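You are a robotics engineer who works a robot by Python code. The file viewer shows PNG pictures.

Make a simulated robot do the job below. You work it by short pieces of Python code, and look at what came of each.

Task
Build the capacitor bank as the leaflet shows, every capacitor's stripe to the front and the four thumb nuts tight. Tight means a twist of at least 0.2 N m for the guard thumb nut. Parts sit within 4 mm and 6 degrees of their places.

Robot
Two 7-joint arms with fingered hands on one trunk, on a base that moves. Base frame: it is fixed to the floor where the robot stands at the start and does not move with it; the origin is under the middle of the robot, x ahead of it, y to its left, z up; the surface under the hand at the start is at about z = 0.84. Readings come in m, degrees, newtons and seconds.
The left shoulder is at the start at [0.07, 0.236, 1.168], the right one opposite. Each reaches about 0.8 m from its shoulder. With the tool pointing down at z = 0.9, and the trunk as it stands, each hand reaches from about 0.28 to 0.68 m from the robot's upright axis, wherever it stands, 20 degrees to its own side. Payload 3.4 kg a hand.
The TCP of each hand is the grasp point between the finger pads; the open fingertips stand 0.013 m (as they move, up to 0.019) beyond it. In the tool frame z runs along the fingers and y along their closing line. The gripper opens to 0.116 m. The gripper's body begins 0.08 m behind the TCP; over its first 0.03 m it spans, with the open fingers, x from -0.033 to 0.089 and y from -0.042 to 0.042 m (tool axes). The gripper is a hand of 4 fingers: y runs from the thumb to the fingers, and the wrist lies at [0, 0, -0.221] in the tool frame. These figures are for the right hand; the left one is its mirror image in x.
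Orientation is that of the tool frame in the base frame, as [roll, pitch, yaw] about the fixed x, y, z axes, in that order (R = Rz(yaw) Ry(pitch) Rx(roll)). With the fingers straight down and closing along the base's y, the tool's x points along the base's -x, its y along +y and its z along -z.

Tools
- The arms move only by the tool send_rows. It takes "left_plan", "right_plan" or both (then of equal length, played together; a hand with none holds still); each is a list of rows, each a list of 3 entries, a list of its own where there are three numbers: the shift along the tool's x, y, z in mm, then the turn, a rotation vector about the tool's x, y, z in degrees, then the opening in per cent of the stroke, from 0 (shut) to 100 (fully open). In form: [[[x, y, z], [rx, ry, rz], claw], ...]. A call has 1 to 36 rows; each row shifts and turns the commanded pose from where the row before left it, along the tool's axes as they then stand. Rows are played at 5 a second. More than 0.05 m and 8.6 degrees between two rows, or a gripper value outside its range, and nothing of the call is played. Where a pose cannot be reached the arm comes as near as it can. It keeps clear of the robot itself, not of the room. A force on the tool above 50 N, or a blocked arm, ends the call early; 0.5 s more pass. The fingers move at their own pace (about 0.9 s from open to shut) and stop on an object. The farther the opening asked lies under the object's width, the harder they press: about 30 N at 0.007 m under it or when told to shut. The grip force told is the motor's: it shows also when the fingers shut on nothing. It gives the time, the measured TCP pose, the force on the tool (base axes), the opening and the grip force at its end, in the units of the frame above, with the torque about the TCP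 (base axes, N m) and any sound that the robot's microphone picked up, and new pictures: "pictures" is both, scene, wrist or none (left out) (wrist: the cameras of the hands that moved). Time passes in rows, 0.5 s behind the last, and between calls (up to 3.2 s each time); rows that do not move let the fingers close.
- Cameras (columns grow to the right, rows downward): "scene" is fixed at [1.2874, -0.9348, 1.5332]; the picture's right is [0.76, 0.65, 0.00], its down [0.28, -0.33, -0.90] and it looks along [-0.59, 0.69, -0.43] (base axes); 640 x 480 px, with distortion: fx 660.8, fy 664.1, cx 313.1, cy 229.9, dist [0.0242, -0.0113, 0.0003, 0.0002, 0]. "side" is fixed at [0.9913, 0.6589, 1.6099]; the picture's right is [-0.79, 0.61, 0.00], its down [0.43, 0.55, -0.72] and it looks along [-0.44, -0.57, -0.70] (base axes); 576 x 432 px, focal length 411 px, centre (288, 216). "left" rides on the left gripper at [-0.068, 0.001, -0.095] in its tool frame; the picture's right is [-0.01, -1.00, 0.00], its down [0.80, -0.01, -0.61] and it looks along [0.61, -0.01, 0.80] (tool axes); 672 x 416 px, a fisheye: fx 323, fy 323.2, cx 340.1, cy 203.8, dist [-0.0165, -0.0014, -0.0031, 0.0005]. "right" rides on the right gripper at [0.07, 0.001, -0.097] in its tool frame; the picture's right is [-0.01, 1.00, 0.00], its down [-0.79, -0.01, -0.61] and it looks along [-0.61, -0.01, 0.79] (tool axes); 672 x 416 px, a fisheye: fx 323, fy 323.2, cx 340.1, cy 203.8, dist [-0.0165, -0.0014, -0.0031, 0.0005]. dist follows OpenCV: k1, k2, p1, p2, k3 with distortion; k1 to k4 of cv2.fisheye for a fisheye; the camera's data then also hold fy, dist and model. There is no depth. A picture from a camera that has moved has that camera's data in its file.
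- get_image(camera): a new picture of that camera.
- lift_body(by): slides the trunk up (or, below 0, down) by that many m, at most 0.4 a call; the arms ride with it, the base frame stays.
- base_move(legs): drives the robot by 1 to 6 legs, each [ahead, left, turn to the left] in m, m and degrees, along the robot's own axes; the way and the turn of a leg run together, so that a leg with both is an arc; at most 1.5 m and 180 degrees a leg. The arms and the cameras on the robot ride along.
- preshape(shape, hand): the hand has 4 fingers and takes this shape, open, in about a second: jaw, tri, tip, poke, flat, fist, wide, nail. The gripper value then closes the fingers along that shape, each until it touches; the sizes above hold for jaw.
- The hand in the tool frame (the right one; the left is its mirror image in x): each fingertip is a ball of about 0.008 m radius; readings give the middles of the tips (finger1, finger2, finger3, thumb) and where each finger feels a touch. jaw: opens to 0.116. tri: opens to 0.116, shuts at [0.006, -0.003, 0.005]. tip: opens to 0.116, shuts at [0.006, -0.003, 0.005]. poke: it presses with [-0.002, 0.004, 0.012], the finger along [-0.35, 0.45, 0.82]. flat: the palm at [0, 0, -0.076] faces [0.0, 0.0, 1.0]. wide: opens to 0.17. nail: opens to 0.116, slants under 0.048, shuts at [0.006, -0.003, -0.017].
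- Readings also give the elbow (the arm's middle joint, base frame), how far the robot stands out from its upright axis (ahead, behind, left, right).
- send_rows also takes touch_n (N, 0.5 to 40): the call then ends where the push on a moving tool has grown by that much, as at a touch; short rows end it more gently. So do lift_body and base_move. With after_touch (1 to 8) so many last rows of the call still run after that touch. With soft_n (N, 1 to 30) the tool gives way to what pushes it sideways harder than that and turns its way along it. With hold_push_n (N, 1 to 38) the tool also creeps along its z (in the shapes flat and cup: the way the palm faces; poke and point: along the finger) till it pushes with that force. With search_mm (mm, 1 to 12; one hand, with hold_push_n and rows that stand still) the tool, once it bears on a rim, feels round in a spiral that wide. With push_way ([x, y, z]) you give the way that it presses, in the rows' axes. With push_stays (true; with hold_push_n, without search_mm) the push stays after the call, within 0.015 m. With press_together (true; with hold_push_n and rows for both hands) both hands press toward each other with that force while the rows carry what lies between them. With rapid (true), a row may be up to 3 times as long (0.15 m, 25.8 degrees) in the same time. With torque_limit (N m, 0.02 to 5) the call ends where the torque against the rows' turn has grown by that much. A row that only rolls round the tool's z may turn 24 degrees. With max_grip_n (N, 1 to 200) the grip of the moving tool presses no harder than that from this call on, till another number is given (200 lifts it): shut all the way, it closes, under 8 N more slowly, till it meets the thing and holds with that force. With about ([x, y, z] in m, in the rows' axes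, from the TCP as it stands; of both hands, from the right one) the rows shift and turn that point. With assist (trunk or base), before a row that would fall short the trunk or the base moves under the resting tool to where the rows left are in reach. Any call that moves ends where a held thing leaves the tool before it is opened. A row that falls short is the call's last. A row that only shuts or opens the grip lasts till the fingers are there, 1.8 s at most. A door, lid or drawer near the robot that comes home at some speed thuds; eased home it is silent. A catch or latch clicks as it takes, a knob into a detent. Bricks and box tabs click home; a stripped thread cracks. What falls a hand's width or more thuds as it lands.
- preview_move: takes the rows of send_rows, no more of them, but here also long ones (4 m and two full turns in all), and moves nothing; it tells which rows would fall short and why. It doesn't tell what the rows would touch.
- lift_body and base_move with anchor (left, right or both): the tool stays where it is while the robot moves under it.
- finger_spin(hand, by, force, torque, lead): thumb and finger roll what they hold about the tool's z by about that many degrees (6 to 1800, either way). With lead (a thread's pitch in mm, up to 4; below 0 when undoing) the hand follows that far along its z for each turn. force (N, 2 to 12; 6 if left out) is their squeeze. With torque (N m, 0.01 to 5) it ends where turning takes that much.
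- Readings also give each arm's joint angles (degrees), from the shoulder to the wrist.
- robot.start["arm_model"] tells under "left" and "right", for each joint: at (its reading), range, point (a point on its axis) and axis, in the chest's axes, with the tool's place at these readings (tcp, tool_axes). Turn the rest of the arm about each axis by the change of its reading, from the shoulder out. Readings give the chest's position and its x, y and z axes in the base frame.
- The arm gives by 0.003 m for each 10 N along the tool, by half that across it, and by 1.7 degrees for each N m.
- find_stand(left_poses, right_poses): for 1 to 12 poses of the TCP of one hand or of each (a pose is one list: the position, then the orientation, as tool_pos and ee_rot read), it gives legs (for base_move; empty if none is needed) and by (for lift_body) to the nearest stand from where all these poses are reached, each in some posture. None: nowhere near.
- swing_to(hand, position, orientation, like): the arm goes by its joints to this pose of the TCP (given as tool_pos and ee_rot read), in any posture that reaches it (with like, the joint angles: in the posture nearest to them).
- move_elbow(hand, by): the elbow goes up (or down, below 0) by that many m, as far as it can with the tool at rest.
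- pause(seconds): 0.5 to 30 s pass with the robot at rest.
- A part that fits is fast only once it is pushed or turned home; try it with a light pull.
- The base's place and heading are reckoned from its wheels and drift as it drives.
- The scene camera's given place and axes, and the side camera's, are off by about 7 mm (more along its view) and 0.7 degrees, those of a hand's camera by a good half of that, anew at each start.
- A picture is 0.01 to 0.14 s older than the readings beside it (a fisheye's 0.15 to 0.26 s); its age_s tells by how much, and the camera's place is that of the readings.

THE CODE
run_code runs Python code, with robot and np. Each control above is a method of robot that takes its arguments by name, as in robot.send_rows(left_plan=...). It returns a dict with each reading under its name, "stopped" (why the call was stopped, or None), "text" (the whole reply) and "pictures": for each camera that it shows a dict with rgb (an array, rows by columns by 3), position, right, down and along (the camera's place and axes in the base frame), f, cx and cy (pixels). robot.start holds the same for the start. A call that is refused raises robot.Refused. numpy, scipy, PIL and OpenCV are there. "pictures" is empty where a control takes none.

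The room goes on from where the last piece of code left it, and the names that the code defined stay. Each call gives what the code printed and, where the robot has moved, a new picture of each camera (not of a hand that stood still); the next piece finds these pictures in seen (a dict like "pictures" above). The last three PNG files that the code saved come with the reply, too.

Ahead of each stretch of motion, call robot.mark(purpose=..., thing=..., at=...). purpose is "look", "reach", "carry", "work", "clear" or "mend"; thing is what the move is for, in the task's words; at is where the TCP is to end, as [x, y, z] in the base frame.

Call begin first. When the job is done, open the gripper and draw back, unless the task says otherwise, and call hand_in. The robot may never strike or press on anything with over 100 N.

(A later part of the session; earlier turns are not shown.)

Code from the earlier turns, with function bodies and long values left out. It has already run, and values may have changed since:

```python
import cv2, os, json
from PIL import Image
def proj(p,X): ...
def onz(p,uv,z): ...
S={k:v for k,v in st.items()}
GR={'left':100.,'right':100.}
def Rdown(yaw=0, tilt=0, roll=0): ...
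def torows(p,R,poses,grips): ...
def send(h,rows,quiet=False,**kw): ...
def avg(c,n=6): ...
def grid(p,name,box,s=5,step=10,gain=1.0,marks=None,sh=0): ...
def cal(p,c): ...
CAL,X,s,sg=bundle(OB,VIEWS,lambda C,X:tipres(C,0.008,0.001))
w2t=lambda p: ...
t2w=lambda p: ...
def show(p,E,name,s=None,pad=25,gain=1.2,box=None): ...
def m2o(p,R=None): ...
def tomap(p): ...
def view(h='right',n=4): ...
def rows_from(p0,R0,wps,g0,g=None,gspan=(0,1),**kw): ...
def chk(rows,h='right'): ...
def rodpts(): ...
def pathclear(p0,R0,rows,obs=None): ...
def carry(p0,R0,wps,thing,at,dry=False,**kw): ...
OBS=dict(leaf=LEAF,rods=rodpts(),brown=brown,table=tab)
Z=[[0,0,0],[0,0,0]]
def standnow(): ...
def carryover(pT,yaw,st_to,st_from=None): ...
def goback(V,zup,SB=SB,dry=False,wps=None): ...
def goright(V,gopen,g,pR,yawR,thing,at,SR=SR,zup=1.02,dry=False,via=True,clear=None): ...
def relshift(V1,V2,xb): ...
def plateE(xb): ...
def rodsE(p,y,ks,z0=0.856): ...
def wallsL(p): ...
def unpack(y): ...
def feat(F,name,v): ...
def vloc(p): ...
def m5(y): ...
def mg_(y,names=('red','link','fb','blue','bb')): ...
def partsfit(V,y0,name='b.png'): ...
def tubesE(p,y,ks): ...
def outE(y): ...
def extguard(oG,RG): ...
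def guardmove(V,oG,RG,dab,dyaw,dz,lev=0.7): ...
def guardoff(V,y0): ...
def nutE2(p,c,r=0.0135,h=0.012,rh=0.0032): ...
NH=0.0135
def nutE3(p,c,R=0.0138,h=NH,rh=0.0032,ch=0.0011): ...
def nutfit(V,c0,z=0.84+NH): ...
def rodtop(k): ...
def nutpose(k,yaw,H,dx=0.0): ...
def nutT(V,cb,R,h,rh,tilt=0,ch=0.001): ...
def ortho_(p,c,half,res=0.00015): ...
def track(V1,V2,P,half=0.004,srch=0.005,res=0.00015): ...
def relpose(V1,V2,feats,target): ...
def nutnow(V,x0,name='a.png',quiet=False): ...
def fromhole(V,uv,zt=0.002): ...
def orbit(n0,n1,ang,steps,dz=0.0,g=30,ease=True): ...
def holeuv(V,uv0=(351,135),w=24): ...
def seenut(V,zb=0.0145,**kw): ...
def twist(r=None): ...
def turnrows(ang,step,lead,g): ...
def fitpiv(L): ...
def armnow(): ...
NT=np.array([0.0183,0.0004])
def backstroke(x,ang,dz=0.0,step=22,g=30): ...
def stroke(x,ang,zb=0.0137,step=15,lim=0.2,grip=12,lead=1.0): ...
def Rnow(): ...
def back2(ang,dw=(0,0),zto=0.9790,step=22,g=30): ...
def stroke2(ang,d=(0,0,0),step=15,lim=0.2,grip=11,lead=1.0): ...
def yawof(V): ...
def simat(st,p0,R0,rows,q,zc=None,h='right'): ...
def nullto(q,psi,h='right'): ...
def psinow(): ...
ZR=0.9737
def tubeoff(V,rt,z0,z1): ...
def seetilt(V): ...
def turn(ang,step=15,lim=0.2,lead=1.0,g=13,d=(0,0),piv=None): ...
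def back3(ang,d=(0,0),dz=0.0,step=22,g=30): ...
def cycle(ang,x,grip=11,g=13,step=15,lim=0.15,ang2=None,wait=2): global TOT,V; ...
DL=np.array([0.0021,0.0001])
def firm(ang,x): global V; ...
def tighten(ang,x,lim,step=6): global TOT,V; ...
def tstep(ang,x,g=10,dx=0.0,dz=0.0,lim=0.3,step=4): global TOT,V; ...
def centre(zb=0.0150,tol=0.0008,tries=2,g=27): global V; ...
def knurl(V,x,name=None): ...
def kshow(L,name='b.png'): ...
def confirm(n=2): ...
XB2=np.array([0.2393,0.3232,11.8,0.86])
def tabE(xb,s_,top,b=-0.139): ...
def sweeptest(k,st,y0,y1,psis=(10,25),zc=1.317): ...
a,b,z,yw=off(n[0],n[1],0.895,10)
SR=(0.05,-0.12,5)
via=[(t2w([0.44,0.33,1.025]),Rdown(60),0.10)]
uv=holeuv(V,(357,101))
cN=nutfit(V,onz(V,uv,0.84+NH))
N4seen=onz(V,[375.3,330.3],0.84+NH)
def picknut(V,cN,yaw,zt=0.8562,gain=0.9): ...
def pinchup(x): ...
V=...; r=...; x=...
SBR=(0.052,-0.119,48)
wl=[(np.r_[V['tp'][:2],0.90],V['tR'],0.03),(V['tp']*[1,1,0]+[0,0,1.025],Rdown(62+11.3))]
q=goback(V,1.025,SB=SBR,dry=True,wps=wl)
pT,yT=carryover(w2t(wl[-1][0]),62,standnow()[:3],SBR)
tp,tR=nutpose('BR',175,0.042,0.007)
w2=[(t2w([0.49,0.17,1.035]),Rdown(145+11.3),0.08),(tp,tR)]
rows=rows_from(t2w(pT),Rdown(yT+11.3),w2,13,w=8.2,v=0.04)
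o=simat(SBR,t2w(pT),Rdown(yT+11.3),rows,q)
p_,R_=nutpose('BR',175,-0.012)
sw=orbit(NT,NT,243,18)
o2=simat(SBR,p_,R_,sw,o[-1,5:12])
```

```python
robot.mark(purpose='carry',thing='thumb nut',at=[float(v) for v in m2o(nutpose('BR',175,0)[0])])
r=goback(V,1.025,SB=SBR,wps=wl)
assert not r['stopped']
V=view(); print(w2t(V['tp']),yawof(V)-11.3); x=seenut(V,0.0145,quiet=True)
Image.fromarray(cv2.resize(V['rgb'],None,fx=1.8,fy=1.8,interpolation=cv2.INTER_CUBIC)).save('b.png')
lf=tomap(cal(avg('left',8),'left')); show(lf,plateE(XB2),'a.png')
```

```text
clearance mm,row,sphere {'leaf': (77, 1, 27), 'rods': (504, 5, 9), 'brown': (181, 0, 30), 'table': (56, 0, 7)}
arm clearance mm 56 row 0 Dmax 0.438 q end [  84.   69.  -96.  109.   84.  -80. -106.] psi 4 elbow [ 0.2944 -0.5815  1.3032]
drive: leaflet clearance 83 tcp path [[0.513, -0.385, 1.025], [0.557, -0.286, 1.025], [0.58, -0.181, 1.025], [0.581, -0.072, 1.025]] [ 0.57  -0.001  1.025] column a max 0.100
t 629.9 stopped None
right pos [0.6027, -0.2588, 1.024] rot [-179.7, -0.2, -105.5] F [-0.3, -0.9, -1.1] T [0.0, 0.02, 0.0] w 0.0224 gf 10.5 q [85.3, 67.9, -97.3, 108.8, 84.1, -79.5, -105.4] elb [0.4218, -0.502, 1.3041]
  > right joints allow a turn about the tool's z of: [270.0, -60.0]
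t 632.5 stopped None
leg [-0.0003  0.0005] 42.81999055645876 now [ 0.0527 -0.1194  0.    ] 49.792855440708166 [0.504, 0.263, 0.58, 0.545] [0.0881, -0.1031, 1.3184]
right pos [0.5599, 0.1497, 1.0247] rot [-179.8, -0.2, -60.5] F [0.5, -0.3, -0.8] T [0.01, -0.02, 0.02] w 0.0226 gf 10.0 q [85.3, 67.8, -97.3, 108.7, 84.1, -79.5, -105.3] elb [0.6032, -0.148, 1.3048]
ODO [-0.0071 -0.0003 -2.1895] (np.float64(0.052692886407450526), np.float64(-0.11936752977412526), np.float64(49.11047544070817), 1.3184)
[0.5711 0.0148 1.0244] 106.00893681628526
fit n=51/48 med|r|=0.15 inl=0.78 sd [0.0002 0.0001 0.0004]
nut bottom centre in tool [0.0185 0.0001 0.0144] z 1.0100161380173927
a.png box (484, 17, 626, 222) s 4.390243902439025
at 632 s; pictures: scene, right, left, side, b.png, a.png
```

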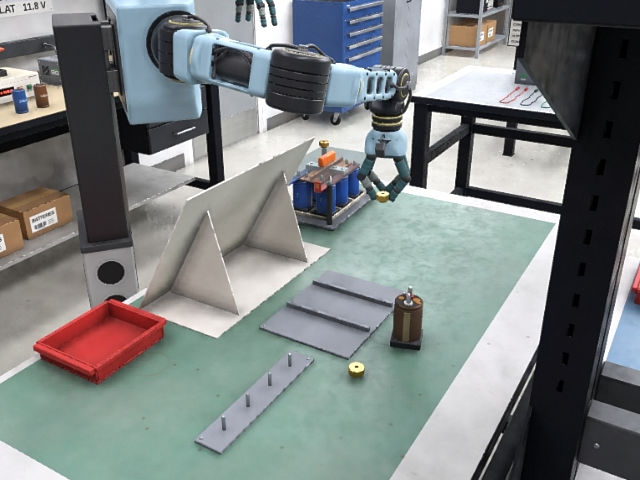

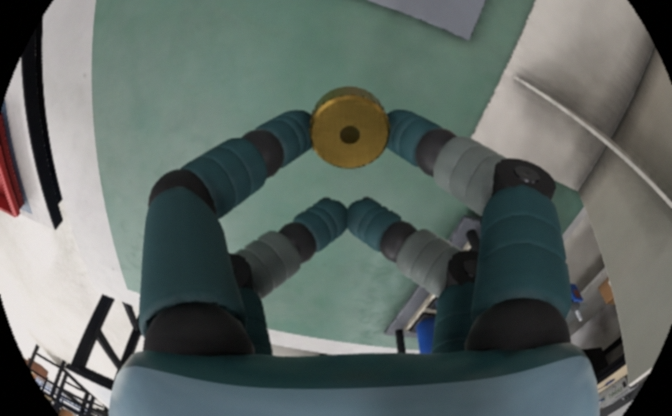

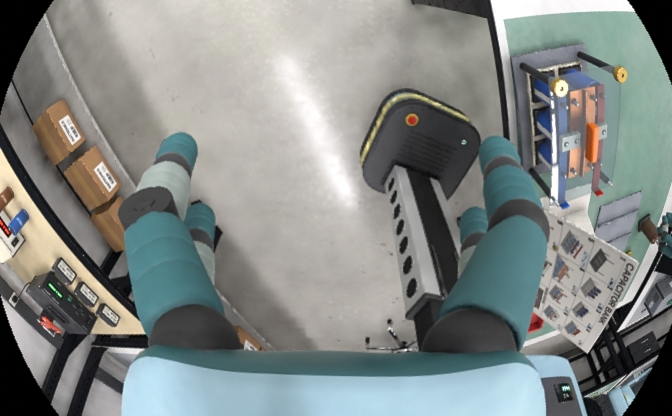

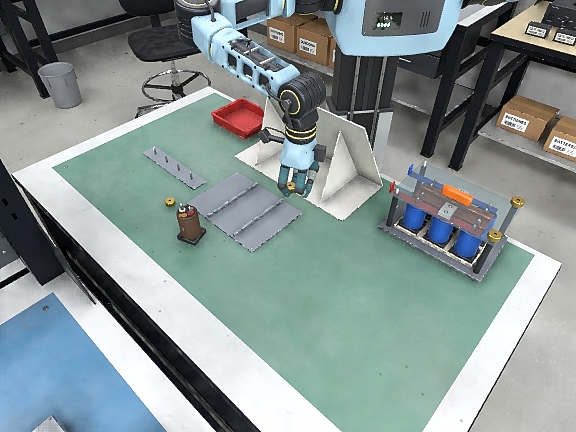

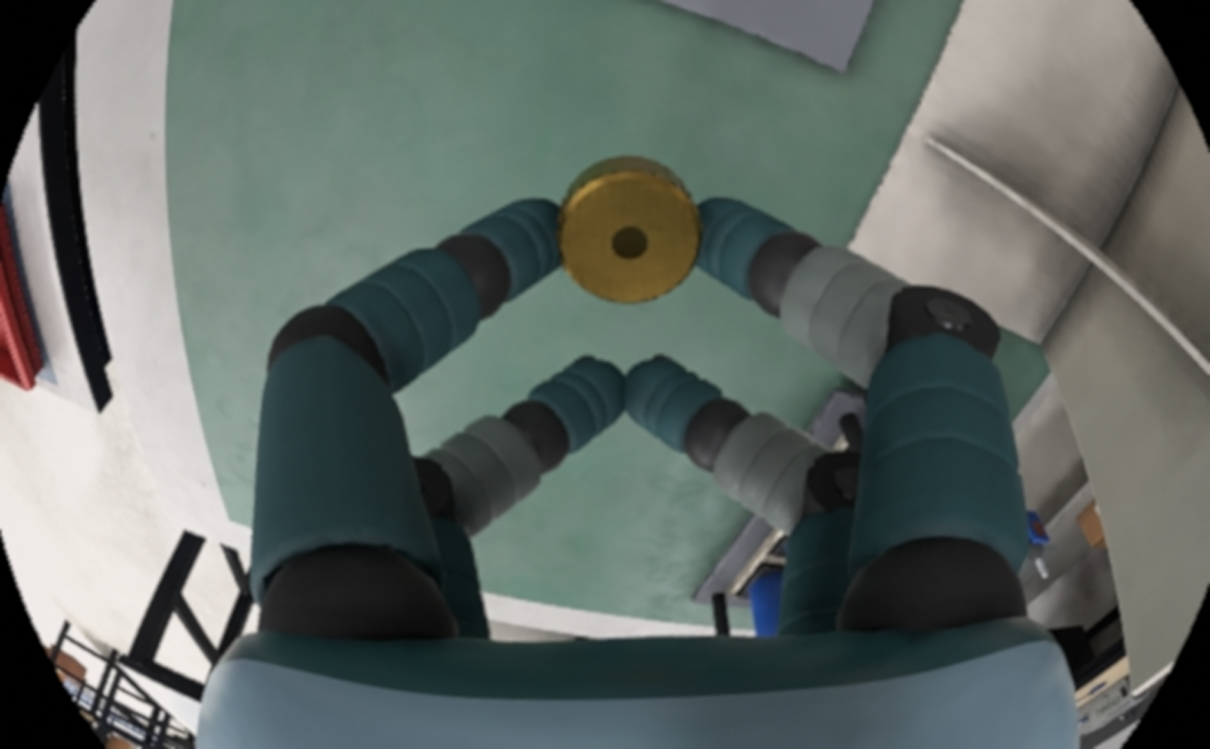

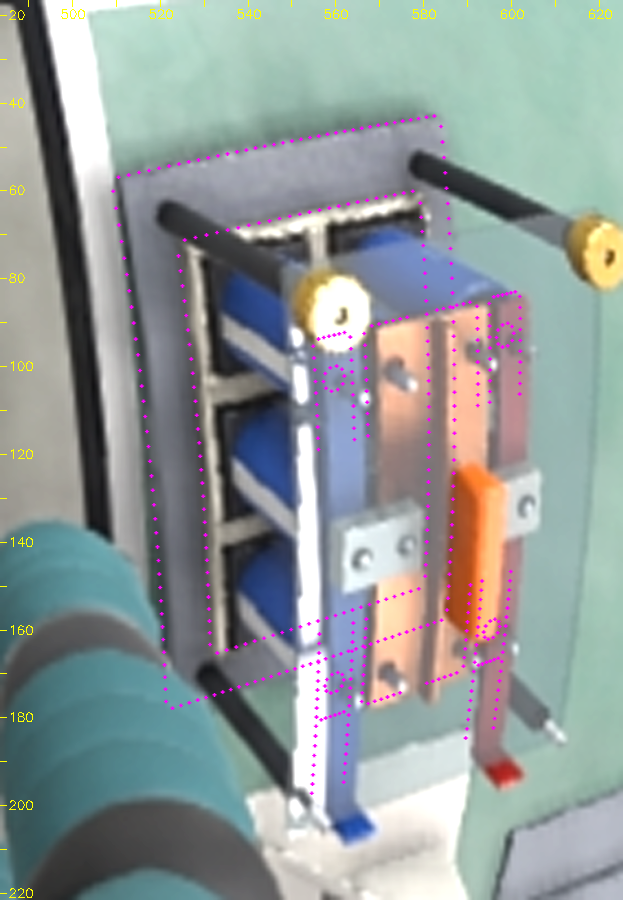

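```python
tp,tR=nutpose('BR',175,0.042,0.004)
w2=[(t2w([0.49,0.17,1.035]),Rdown(145+11.3),0.08),(tp,tR)]
rows=carry(V['tp'],V['tR'],w2,'thumb nut',tp,dry=True,v=0.04); rows+=[Z+[13]]; chk(rows)
r=send('right',rows); print('psi',psinow())
V=view(); VH=V; x=seenut(V,0.0145,quiet=True)
Image.fromarray(cv2.resize(V['rgb'],None,fx=1.8,fy=1.8,interpolation=cv2.INTER_CUBIC)).save('b.png')
print(proj(V,rodtop('BR')[None])); grid(V,'a.png',(315,40,385,110),12,gain=1.3,marks=proj(V,rodtop('BR')[None]))
```

```text
rows 11
clearance mm,row,sphere {'leaf': (45, 10, 21), 'rods': (46, 8, 6)}
arm clearance mm 57 row 8 Dmax 0.428 q end [  86.   26.  -97.  107.   84.  -83. -135.] psi 2 elbow [ 0.5201 -0.0899  1.2954]
t 635.2 stopped None
right pos [0.3086, 0.2377, 1.0296] rot [-179.8, -0.2, 8.5] F [-0.5, 0.4, -0.1] T [-0.02, -0.01, 0.02] w 0.0225 gf 10.6 q [84.1, 26.5, -96.5, 106.6, 82.0, -82.8, -135.1] elb [0.5301, 0.0308, 1.2921]
  > right joints allow a turn about the tool's z of: [310.0, -30.0]
psi 0.6475998524589288
fit n=51/48 med|r|=0.16 inl=0.86 sd [0.0001 0.0001 0.0003]
nut bottom centre in tool [0.0186 0.0001 0.0145] z 1.0176503314717886
[[343.7138  81.9121]]
at 635 s; pictures: scene, right, side, b.png, a.png
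```

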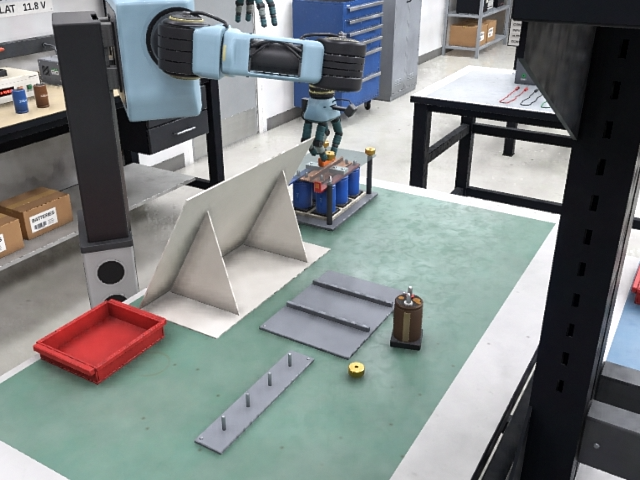

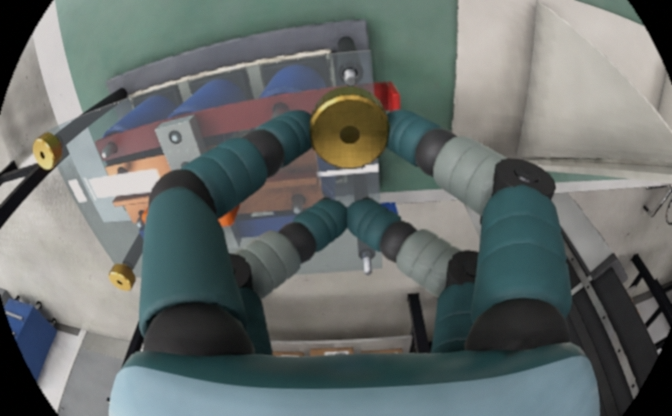

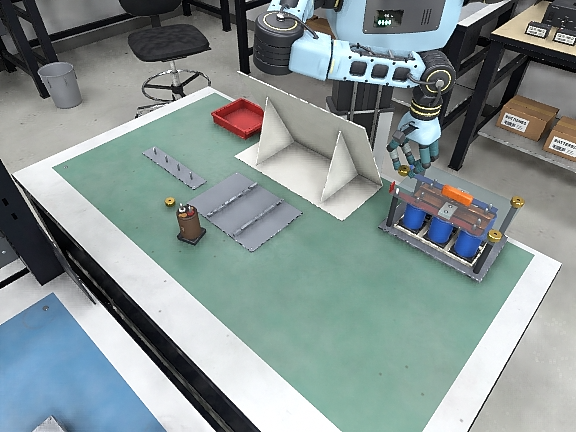

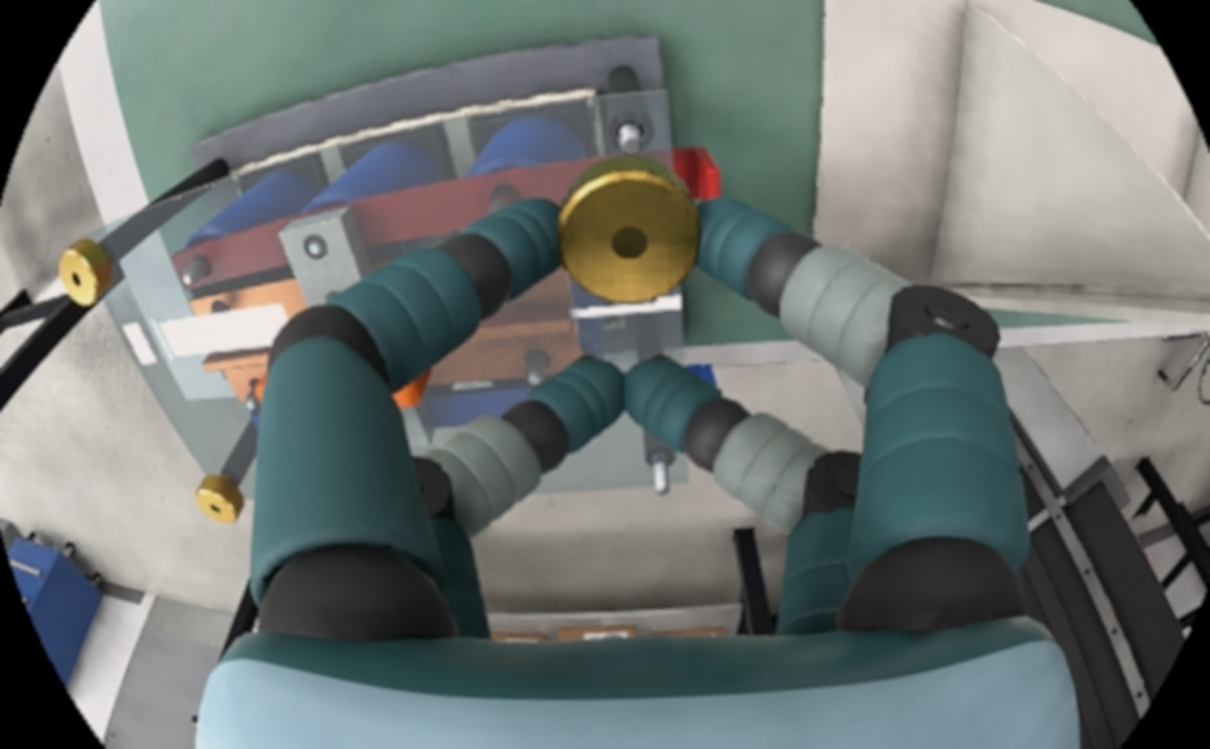

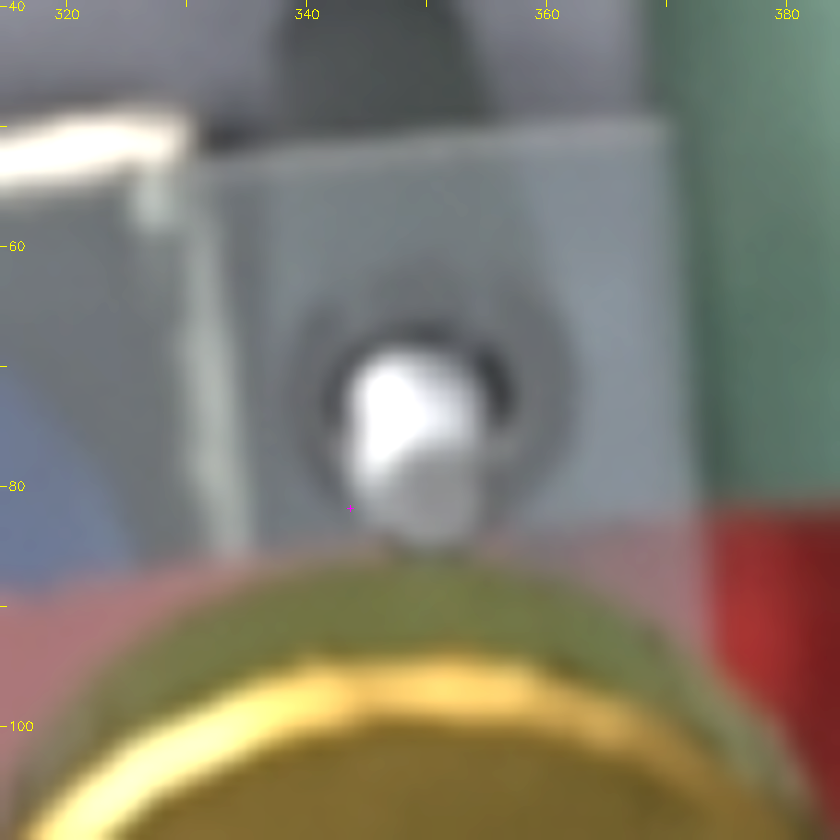

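```python
def overrod(V,uv,yaw,HB):
    rt=onz(V,uv,ZR); print('rod in tool',V['tR'].inv().apply(rt-V['tp'])-HB)
    tR=Rdown(yaw+11.3); tp=rt-tR.apply(HB); dz=V['tp'][2]-tp[2]-0.006; d=(tp-V['tp'])*0.95; print(d*1000,dz)
    poses=[(V['tp']+np.r_[d[:2]*f,-dz*g],tR) for f,g in[(0.5,0.15),(1,0.4),(1,0.65),(1,0.87),(1,1),(1,1)]]
    return rt,send('right',torows(V['tp'],V['tR'],poses,[13]*6),touch_n=3)
HB=x.copy(); rt,r=overrod(V,[350.3,80.8],175,HB)
V=view(); print('rod in tool',V['tR'].inv().apply(rt-V['tp'])-HB)
F=[((370.3,49.5),0.960,0.003),((329.5,49.5),0.852,0.006),((366,20.5),0.846,0.007),((346,37),0.847,0.007),((391,82.5),0.943,0.004),((175.5,137),0.955,0.004),((367,272),0.973,0.005),((279.5,106),0.943,0.005),((42,155),0.974,0.008)]
feats=[(np.ravel(onz(VH,uv,z)),h) for uv,z,h in F]
rt2=relpose(VH,V,feats,rt); print('rod in tool',V['tR'].inv().apply(rt2-V['tp'])-HB)
d=relshift(VH,V,XB2); print(d,V['tR'].inv().apply(rt+d-V['tp'])-HB)
Image.fromarray(cv2.resize(V['rgb'],None,fx=1.8,fy=1.8,interpolation=cv2.INTER_CUBIC)).save('b.png')
```

```text
rod in tool [0.0034 0.0018 0.044 ]
[  3.5102  -1.3133 -41.7269] 0.03792300566774987
t 637.5 stopped None
right pos [0.3124, 0.2348, 0.9936] rot [-179.9, -0.1, 8.6] F [0.6, 0.3, -0.3] T [0.01, 0.0, 0.03] w 0.0225 gf 10.1 q [80.4, 26.5, -99.0, 104.7, 78.0, -79.4, -136.0] elb [0.5319, 0.0282, 1.2738]
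  > right joints allow a turn about the tool's z of: [330.0, -30.0]
rod in tool [-0.0004 -0.0008  0.006 ]
[0.3827 0.1404 0.96  ] [1.8 0. ] 0.97
[0.3658 0.1672 0.852 ] [ 2.55 -0.75] 0.91
[0.3884 0.134  0.846 ] [ 2.55 -1.05] 0.97
[0.3749 0.1522 0.847 ] [ 2.4 -0.6] 0.99
[0.3583 0.1281 0.943 ] [4.2 2.4] 0.82
[0.3448 0.2686 0.955 ] [ 3.3 -0.3] 0.45
[0.2267 0.1511 0.973 ] [1.2 1.5] 0.92
[0.3498 0.1972 0.943 ] [1.8  4.95] 0.56
[0.3647 0.3944 0.974 ] [ 4.65 -0.75] 0.98
x [ 2.07  0.66  0.62 -0.38 -0.19 -0.44] res [-0.1 -0.4 -0.5 -0.  -0.5  0.2 -0.1 -0.1  3.8  5.1  0.2 -0.1  0.2 -0.2]
rod in tool [ 0.0018 -0.0009  0.0054]
fit n=70/126 med|r|=0.60 inl=0.57 sd [0.0002 0.0002 0.0005]
[ 0.0003 -0.0001  0.0023] [-0.0002 -0.0007  0.0037]
at 637 s; pictures: scene, right, side, b.png
```

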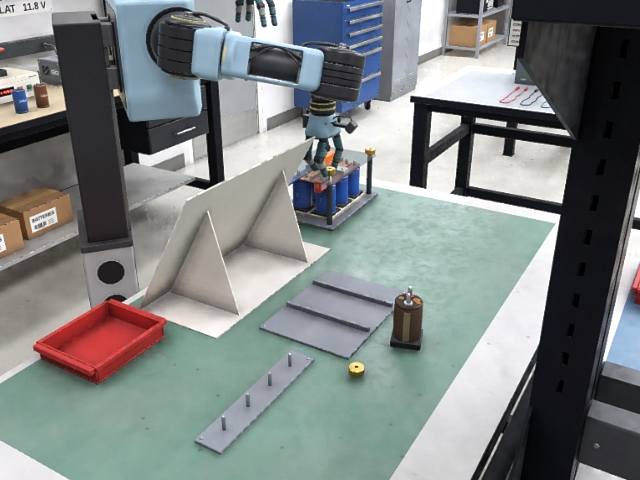

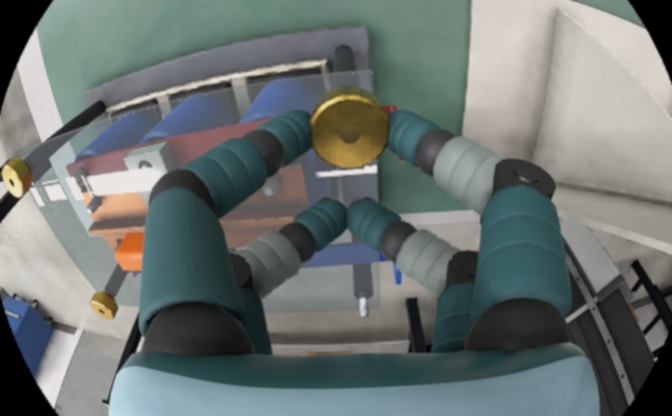

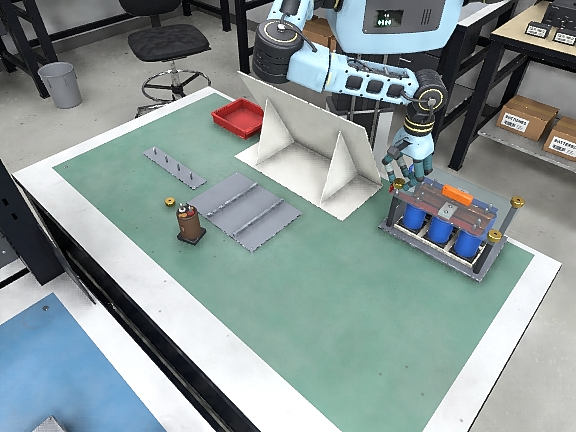

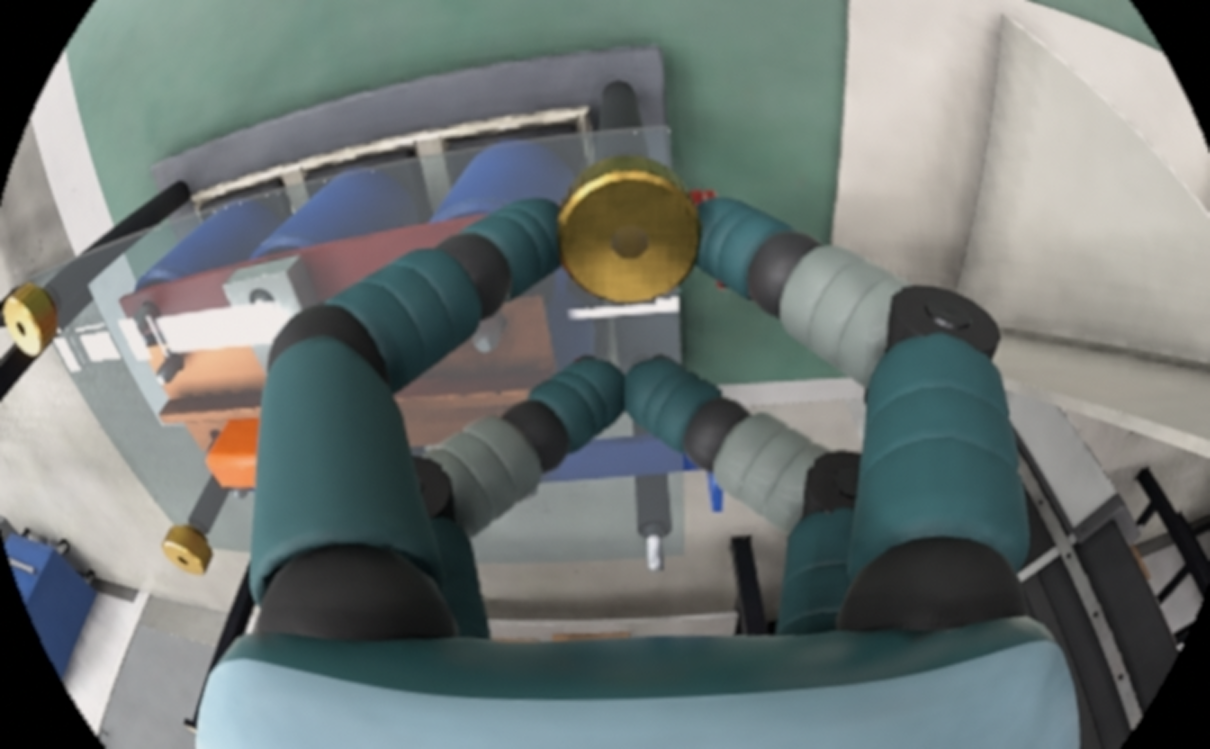

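```python
z1=S['right_tool_pos'][2]
r=send('right',[[[1.0,-0.7,1.5],[0,0,0],13]]+[[[0,0,2.0],[0,0,0],13]]*4+[[[0,0,1.2],[0,0,0],13]]*6,touch_n=3); print('sank',(z1-S['right_tool_pos'][2])*1000,S['right_fingertips'],r.get('right_touch')); twist(r)
V=view(); x=seetilt(V)
```

```text
t 640.2 stopped stopped in row 11 (right hand): the force on the tool changed by as much as was asked; the commanded pose now lies on the row's line, as far along as the tool got
right pos [0.3137, 0.236, 0.9782] rot [179.9, 0.0, 8.5] F [-1.2, -2.9, 0.7] T [0.04, -0.01, 0.0] w 0.0214 gf 10.5 q [79.0, 26.0, -99.9, 103.2, 76.6, -78.1, -136.5] elb [0.5291, 0.0261, 1.2705]
  > right joints allow a turn about the tool's z of: [330.0, -30.0]
  > stopped in row 11 (right hand): the force on the tool changed by as much as was asked; the commanded pose now lies on the row's line, as far along as the tool got
sank 15.40000000000008 [[0.019, 0.018, 0.0043], [-0.0189, 0.006, 0.0002], [-0.0188, -0.0078, 0.0005], [0.0185, -0.0186, 0.004]] [[0.0193, 0.0134, 0.0037], None, None, [0.018, -0.0126, 0.0038]]
  force in tool [-1.6  2.7 -0.7] twist on the hand about the nut 0.050
fit n=52/48 med|r|=0.13 inl=0.88 sd [0.0002 0.0001 0.0003 0.7064]
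nut [ 0.0182 -0.0001  0.0148  1.0856] z 0.9654093851697063
a.png box (273, 46, 423, 207) s 5.590062111801243
at 640 s; pictures: scene, right, side, a.png
```

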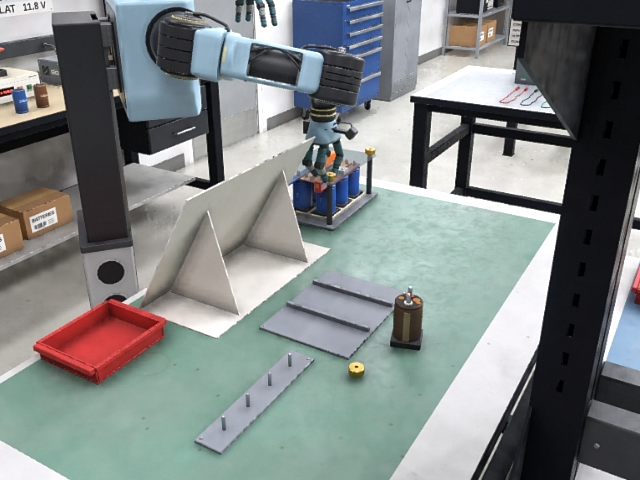

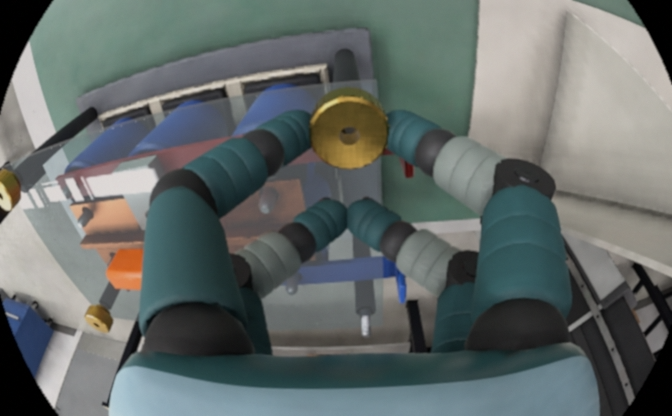

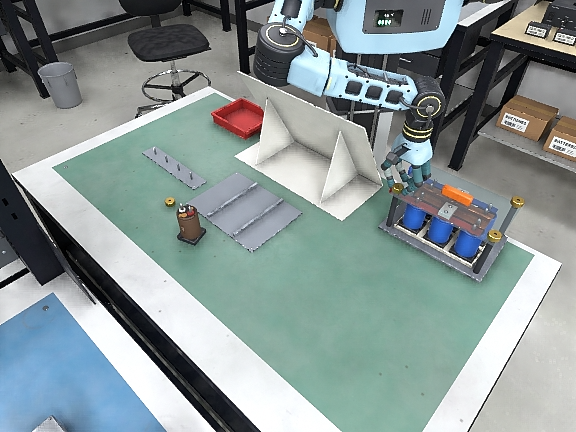

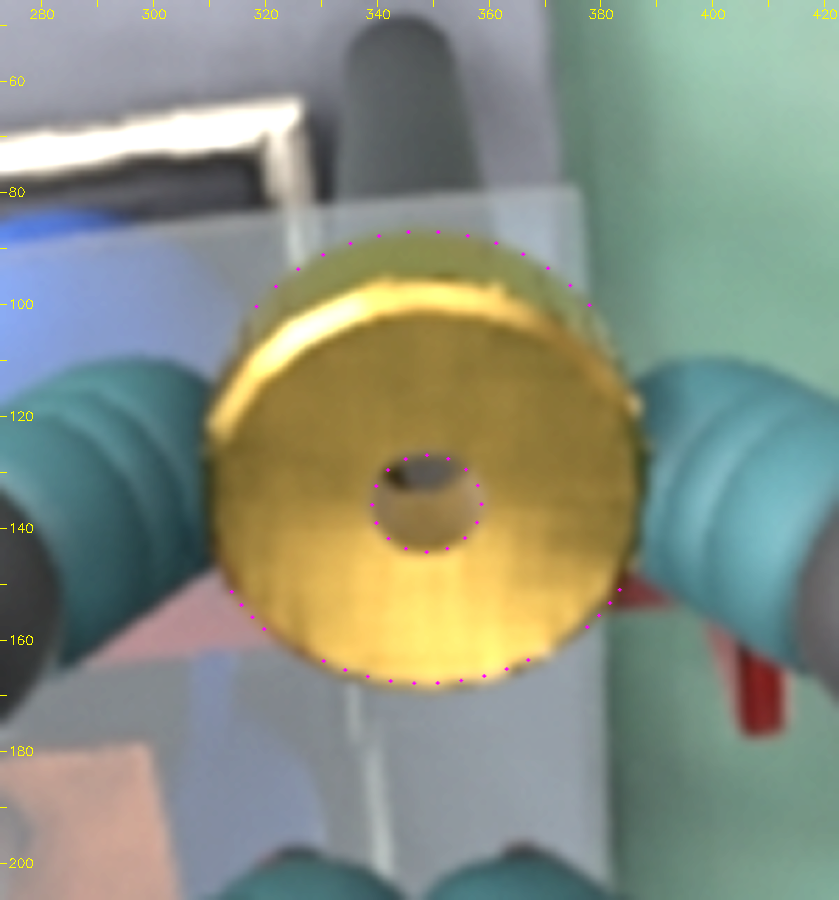

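```python
nb=V['tp']+V['tR'].apply(x[:3])
for z in(0.964,0.966): print((w2t(onz(V,[[405.5,176.5],[412.5,176.5]],z))-w2t(nb))[:,:2]*1000)
st=standnow(); sw=orbit(NT+DL,NT+DL,241,18); o2=simat(st,V['tp'],V['tR'],sw,np.array(S['right_joint angles'])); print(o2[[0,6,12,-1]].round()); cl=pathclear(V['tp'],V['tR'],sw,dict(leaf=OBS['leaf']))
assert o2[:,0].min()>22 and cl['leaf'][0]>13
robot.mark(purpose='work',thing='thumb nut',at=[0.3137,0.236,0.977])
NT=np.array([0.0184,0.0003]); r=turn(241,step=12,lim=0.15,d=(-0.4,0.8)); TOT=r['turned']
V=view(); x=seenut(V,0.015); LOG=[(np.array(S['right_tool_pos']),S['right_ee_rot'][2],x)]; armnow()
```

```text
[[-28.0941 -22.4006]
 [-28.3528 -25.4957]]
[[-26.7696 -22.0426]
 [-27.0238 -25.0839]]
[[  48.    0.  518.  -92. 1269.   79.   27. -100.  105.   77.  -78. -136.    0.]
 [  65.   -5.  513.  -92. 1252.   75.   26.  -94.   99.   75.  -82.  -63.    0.]
 [  48.  -10.  520. -118. 1234.   69.   31.  -88.  102.   71.  -86.   18.    0.]
 [  25.  -17.  517. -138. 1210.   61.   33.  -81.  108.   65.  -91.   98.    0.]]
clearance mm,row,sphere {'leaf': (17, 17, 30)}
  turned 241.2 None [0.3451, 0.2209, 0.9796] F [-0.4, 3.9, -2.3] T [-0.04, -0.06, -0.03] q [61.1, 33.0, -80.3, 107.2, 64.9, -90.7, 97.3] [[0.0192, 0.0129, 0.0042], None, None, [0.0188, -0.0133, 0.0042]]
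  force in tool [3.3 2.  2.3] twist on the hand about the nut 0.008
fit n=50/48 med|r|=0.26 inl=0.90 sd [0.0001 0.0001 0.0004]
nut bottom centre in tool [0.0194 0.0002 0.0143] z 0.965772219981038
a.png box (274, 43, 424, 205) s 5.555555555555555
arm clearance mm 28 row 0 Dmax 0.387 q end [ 61.  33. -80. 108.  65. -91.  97.] psi -17 elbow [ 0.5168 -0.1368  1.2086]
at 645 s; pictures: scene, right, side, a.png
```

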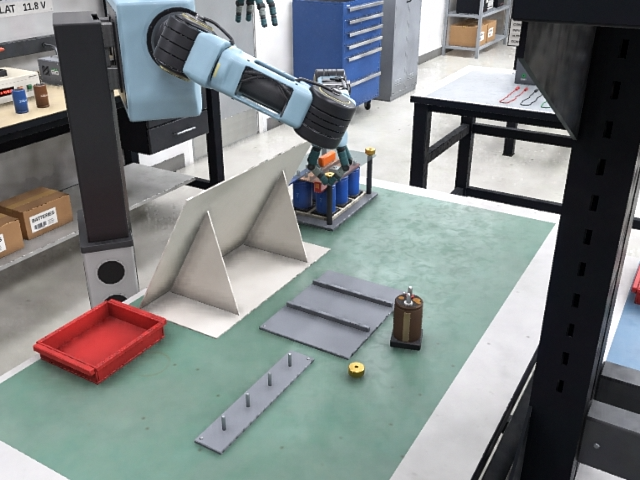

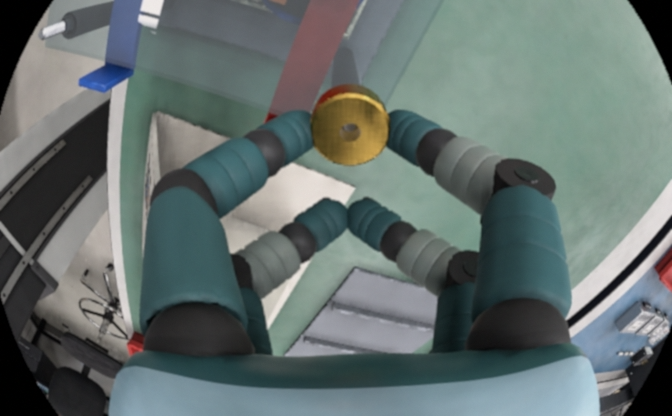

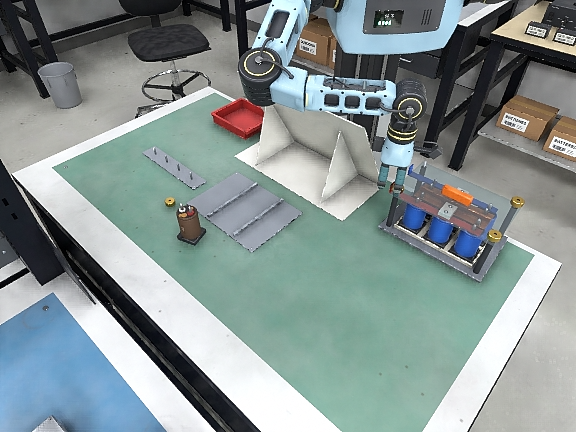

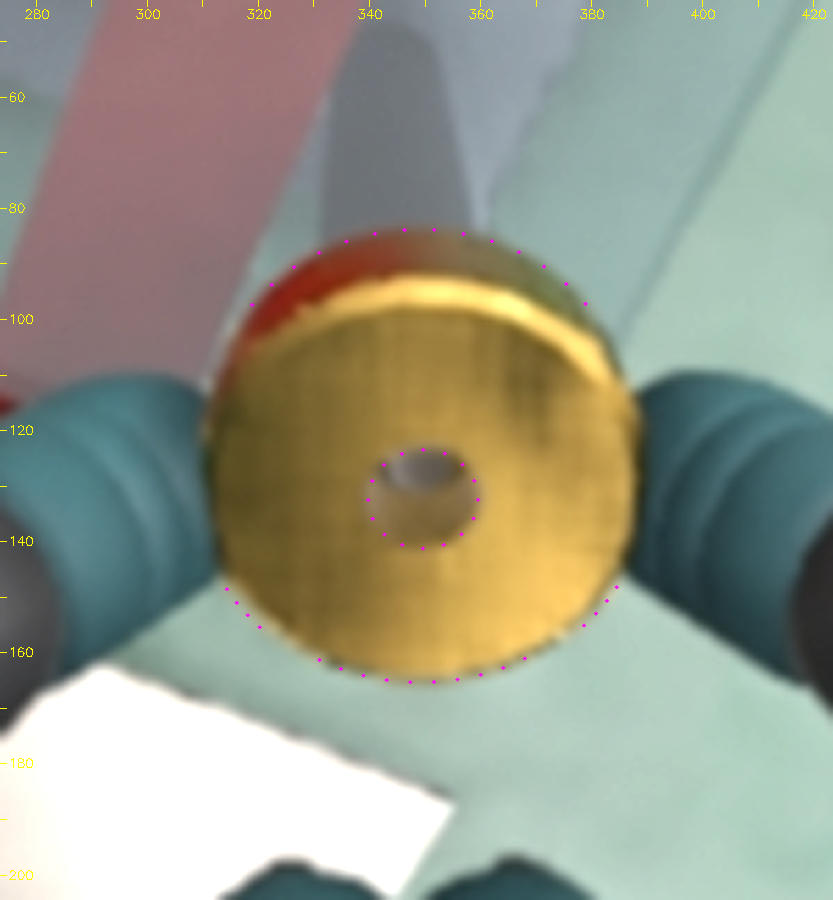

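```python
def back4(ang,d=(0,0),dz=0.0,lift=0.0045,step=22,g=29):
    n=int(np.ceil(abs(ang)/step+0.9)); rows=[[[0,0,-lift*400],[0,0,0],g],[[0,0,-lift*600],[0,0,0],g]]+orbit(NT+DL+np.array(d),NT+DL,-abs(ang),n,g=g)
    tot=(lift+dz)*1000; rows[-1][0][2]+=tot*0.4; rows.append([[0,0,tot*0.6],[0,0,0],g-1])
    r=send('right',rows,rapid=True,quiet=True); print('back',r['stopped'],S['right_tool_pos'],S['right_ee_rot'],S['right_ft_force'],'q',S['right_joint angles'],r.get('right_touch')); return r
def cycle2(ang,x,seat=1150,lim=0.13,turnit=True,zt=None):
    global V,TOT
    gap=max(seat-TOT,0)/360*0.001; zt=zt or max(0.0146,0.0162-gap)
    Ft=Rnow().inv().apply(S['right_ft_force']); d0=(x[:2]-NT)*0.3+np.clip(Ft[:2],-6,6)*0.00008
    r=back4(ang,d0,dz=float(np.clip(x[2]-zt+Ft[2]*0.0002,-0.0015,0.0015))); assert not r['stopped']
    V=view(); x=seenut(V,0.016,quiet=True); LOG.append((np.array(S['right_tool_pos']),S['right_ee_rot'][2],x))
    d=np.r_[(x[:2]-NT)*0.45,np.clip((x[2]-zt)*0.4,-0.001,0.001)]*1000; assert abs(d).max()<2.5
    r=send('right',[[[*map(float,d)],[0,0,0],20]]+[Z+[13]]*3,max_grip_n=11,quiet=True); print('  pinch',d.round(1),'gf',S['right_grip_force'],S['right_tool_pos'],S['right_fingertips'][0],S['right_fingertips'][3],r.get('right_touch')); twist(r)
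    if turnit: r=turn(ang,step=15,lim=lim); TOT+=r['turned']; print('TOT',TOT)
    V=view(); x=seenut(V,0.015); LOG.append((np.array(S['right_tool_pos']),S['right_ee_rot'][2],x)); return r,x
r,x=cycle2(241,x); c,_=armnow()
if not r['stopped'] and np.linalg.norm(S['right_ft_force'])<7 and c>0.022: r,x=cycle2(241,x); armnow()
s_=fitpiv(LOG)
```

```text
back None [0.3127, 0.235, 0.9792] [179.8, 0.2, 8.7] [0.3, 0.2, -0.3] q [78.5, 26.0, -99.4, 103.3, 76.5, -78.5, -136.6] None
fit n=51/48 med|r|=0.22 inl=0.90 sd [0.0001 0.0001 0.0003]
nut bottom centre in tool [ 0.0187 -0.0005  0.015 ] z 0.9655282685316909
  pinch [ 0.1 -0.4  0.2] gf 12.1 [0.3125, 0.2363, 0.9784] [0.0189, 0.0181, 0.0042] [0.0185, -0.0189, 0.0038] [[0.0197, 0.012, 0.0039], None, None, [0.018, -0.0143, 0.0036]]
  force in tool [-0.8 -0.7  0.2] twist on the hand about the nut -0.023
  turned 241.5 None [0.3462, 0.222, 0.9781] F [-1.0, 2.3, 0.4] T [0.02, -0.01, 0.03] q [59.6, 32.7, -79.0, 106.9, 63.8, -91.4, 96.8] [[0.0187, 0.0126, 0.004], None, None, [0.0191, -0.0131, 0.0041]]
  force in tool [ 2.4  0.6 -0.4] twist on the hand about the nut 0.041
TOT 482.7
fit n=51/48 med|r|=0.22 inl=0.78 sd [0.0001 0.0001 0.0004]
nut bottom centre in tool [0.0193 0.0001 0.0143] z 0.9656347745341454
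a.png box (274, 44, 424, 205) s 5.590062111801243
arm clearance mm 27 row 0 Dmax 0.386 q end [ 60.  33. -79. 108.  64. -92.  97.] psi -18 elbow [ 0.5149 -0.1398  1.2041]
back None [0.3128, 0.235, 0.9812] [-179.9, -0.2, 8.4] [0.4, -0.7, 0.2] q [79.2, 26.2, -99.5, 103.9, 76.6, -78.6, -136.0] None
fit n=51/48 med|r|=0.27 inl=0.86 sd [0.0002 0.0001 0.0004]
nut bottom centre in tool [0.0192 0.0001 0.0179] z 0.9640250932953232
  pinch [ 0.4 -0.1  1. ] gf 10.5 [0.3137, 0.235, 0.978] [0.019, 0.0184, 0.005] [0.0194, -0.0188, 0.0043] [[0.019, 0.0113, 0.0033], None, None, [0.0185, -0.0136, 0.004]]
  force in tool [-0.5 -0.3  0. ] twist on the hand about the nut -0.036
  turned 240.8 None [0.3464, 0.2231, 0.9783] F [-2.7, 1.9, 1.3] T [0.03, 0.02, 0.03] q [60.1, 32.7, -79.2, 106.7, 64.3, -91.3, 96.4] [[0.0187, 0.0129, 0.004], None, None, [0.0196, -0.0135, 0.0039]]
  force in tool [ 3.1 -1.  -1.3] twist on the hand about the nut 0.012
TOT 723.5
fit n=51/48 med|r|=0.27 inl=0.80 sd [0.0001 0.0001 0.0004]
nut bottom centre in tool [ 0.0192 -0.0001  0.0148] z 0.9652392319675537
a.png box (273, 43, 423, 205) s 5.555555555555555
arm clearance mm 29 row 0 Dmax 0.388 q end [ 60.  33. -79. 107.  65. -92.  96.] psi -18 elbow [ 0.5145 -0.1377  1.2053]
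axis [0.3331 0.2386] delta [ 0.0016 -0.0003] res mm [ 0.8  0.9  0.3 -0.3 -0.4 -0.  -0.3  0.3 -0.4 -0.9]
at 663 s; pictures: scene, side, a.png
```

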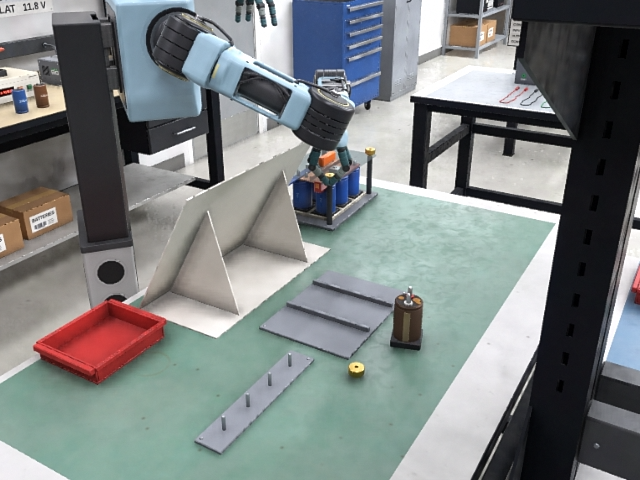

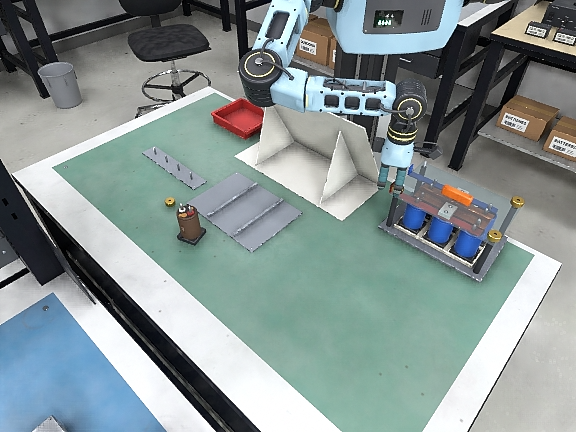

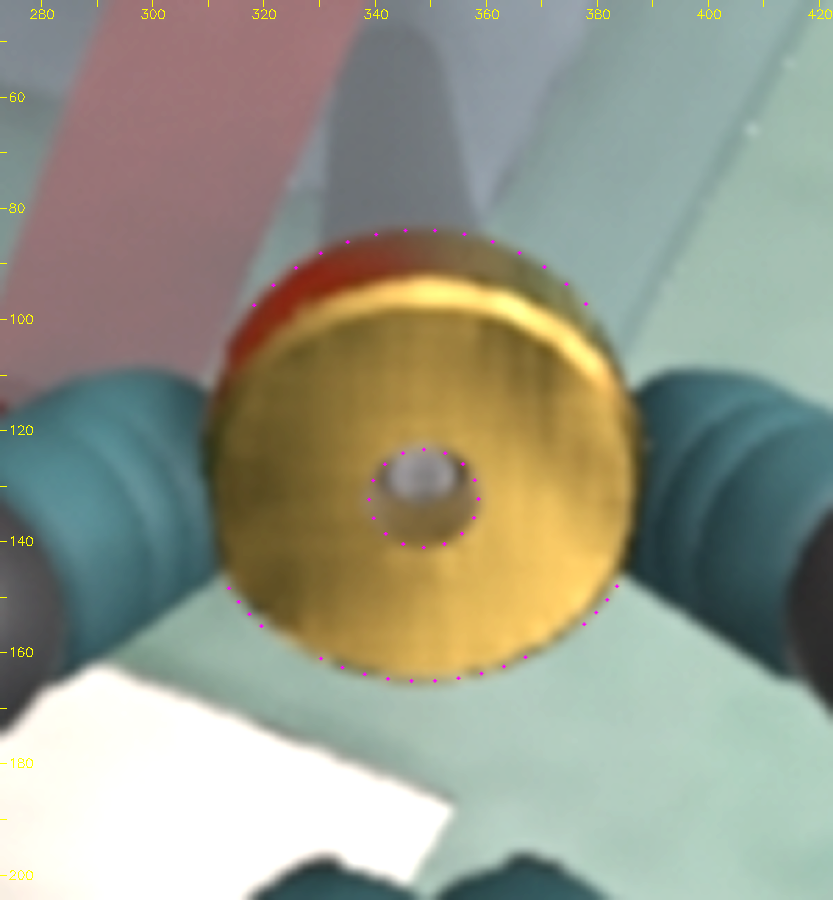

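```python
r,x=cycle2(241,x); c,_=armnow()
if not r['stopped'] and r['twist']<0.08 and np.linalg.norm(S['right_ft_force'])<7 and c>0.022: r,x=cycle2(241,x,lim=0.10); armnow()
```

```text
back None [0.3142, 0.2352, 0.98] [179.7, 0.1, 8.4] [0.5, 0.1, 0.6] q [77.7, 26.2, -98.6, 103.1, 76.0, -79.2, -136.8] None
fit n=51/48 med|r|=0.23 inl=0.90 sd [0.0001 0.0001 0.0003]
nut bottom centre in tool [ 0.0175 -0.001   0.0189] z 0.963288928143515
  pinch [-0.4 -0.6  1. ] gf 10.8 [0.3133, 0.2352, 0.9787] [0.0193, 0.018, 0.0051] [0.019, -0.0192, 0.0037] [[0.0188, 0.0132, 0.0053], None, None, [0.0189, -0.0131, 0.0044]]
  force in tool [0.4 0.7 0.2] twist on the hand about the nut -0.027
  turned 240.7 None [0.3463, 0.223, 0.9774] F [-1.6, -0.7, 0.1] T [-0.03, 0.02, 0.05] q [59.7, 32.4, -78.9, 106.5, 64.0, -91.6, 96.3] [[0.0177, 0.0125, 0.0046], None, None, [0.019, -0.014, 0.0046]]
  force in tool [ 0.4 -1.7 -0.1] twist on the hand about the nut 0.019
TOT 964.2
fit n=51/48 med|r|=0.24 inl=0.82 sd [0.0001 0.0001 0.0003]
nut bottom centre in tool [ 0.0193 -0.0003  0.0152] z 0.9631857790812518
a.png box (273, 43, 422, 204) s 5.590062111801243
arm clearance mm 29 row 0 Dmax 0.390 q end [ 60.  33. -79. 107.  64. -92.  96.] psi -18 elbow [ 0.5137 -0.1374  1.2028]
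back None [0.312, 0.2383, 0.978] [179.7, 0.0, 8.5] [-0.5, -0.6, -0.6] q [77.7, 25.6, -98.7, 102.5, 75.9, -79.1, -136.9] None
fit n=51/48 med|r|=0.21 inl=0.90 sd [0.0001 0.0001 0.0003]
nut bottom centre in tool [0.0188 0.002  0.0175] z 0.9623872905293871
  pinch [0.2 0.8 0.7] gf 11.0 [0.3118, 0.2365, 0.9775] [0.0183, 0.0202, 0.0051] [0.0188, -0.0176, 0.0041] [[0.0194, 0.0137, 0.0054], None, None, [0.0193, -0.0124, 0.0048]]
  force in tool [ 0.   0.3 -0. ] twist on the hand about the nut 0.045
  turned 241.1 None [0.3451, 0.2209, 0.9778] F [0.8, -2.6, 0.4] T [-0.04, -0.03, 0.0] q [58.8, 32.3, -78.1, 106.3, 63.5, -91.9, 96.0] [[0.0188, 0.0129, 0.0048], None, None, [0.0205, -0.0133, 0.0051]]
  force in tool [-2.6 -0.9 -0.4] twist on the hand about the nut -0.017
TOT 1205.3
fit n=48/48 med|r|=0.30 inl=0.79 sd [0.0001 0.0001 0.0004]
nut bottom centre in tool [0.0205 0.0008 0.0144] z 0.9632643581736525
a.png box (275, 40, 426, 202) s 5.555555555555555
arm clearance mm 25 row 0 Dmax 0.390 q end [ 59.  33. -78. 107.  64. -92.  96.] psi -19 elbow [ 0.5122 -0.1421  1.2007]
at 682 s; pictures: scene, right, side, a.png
```

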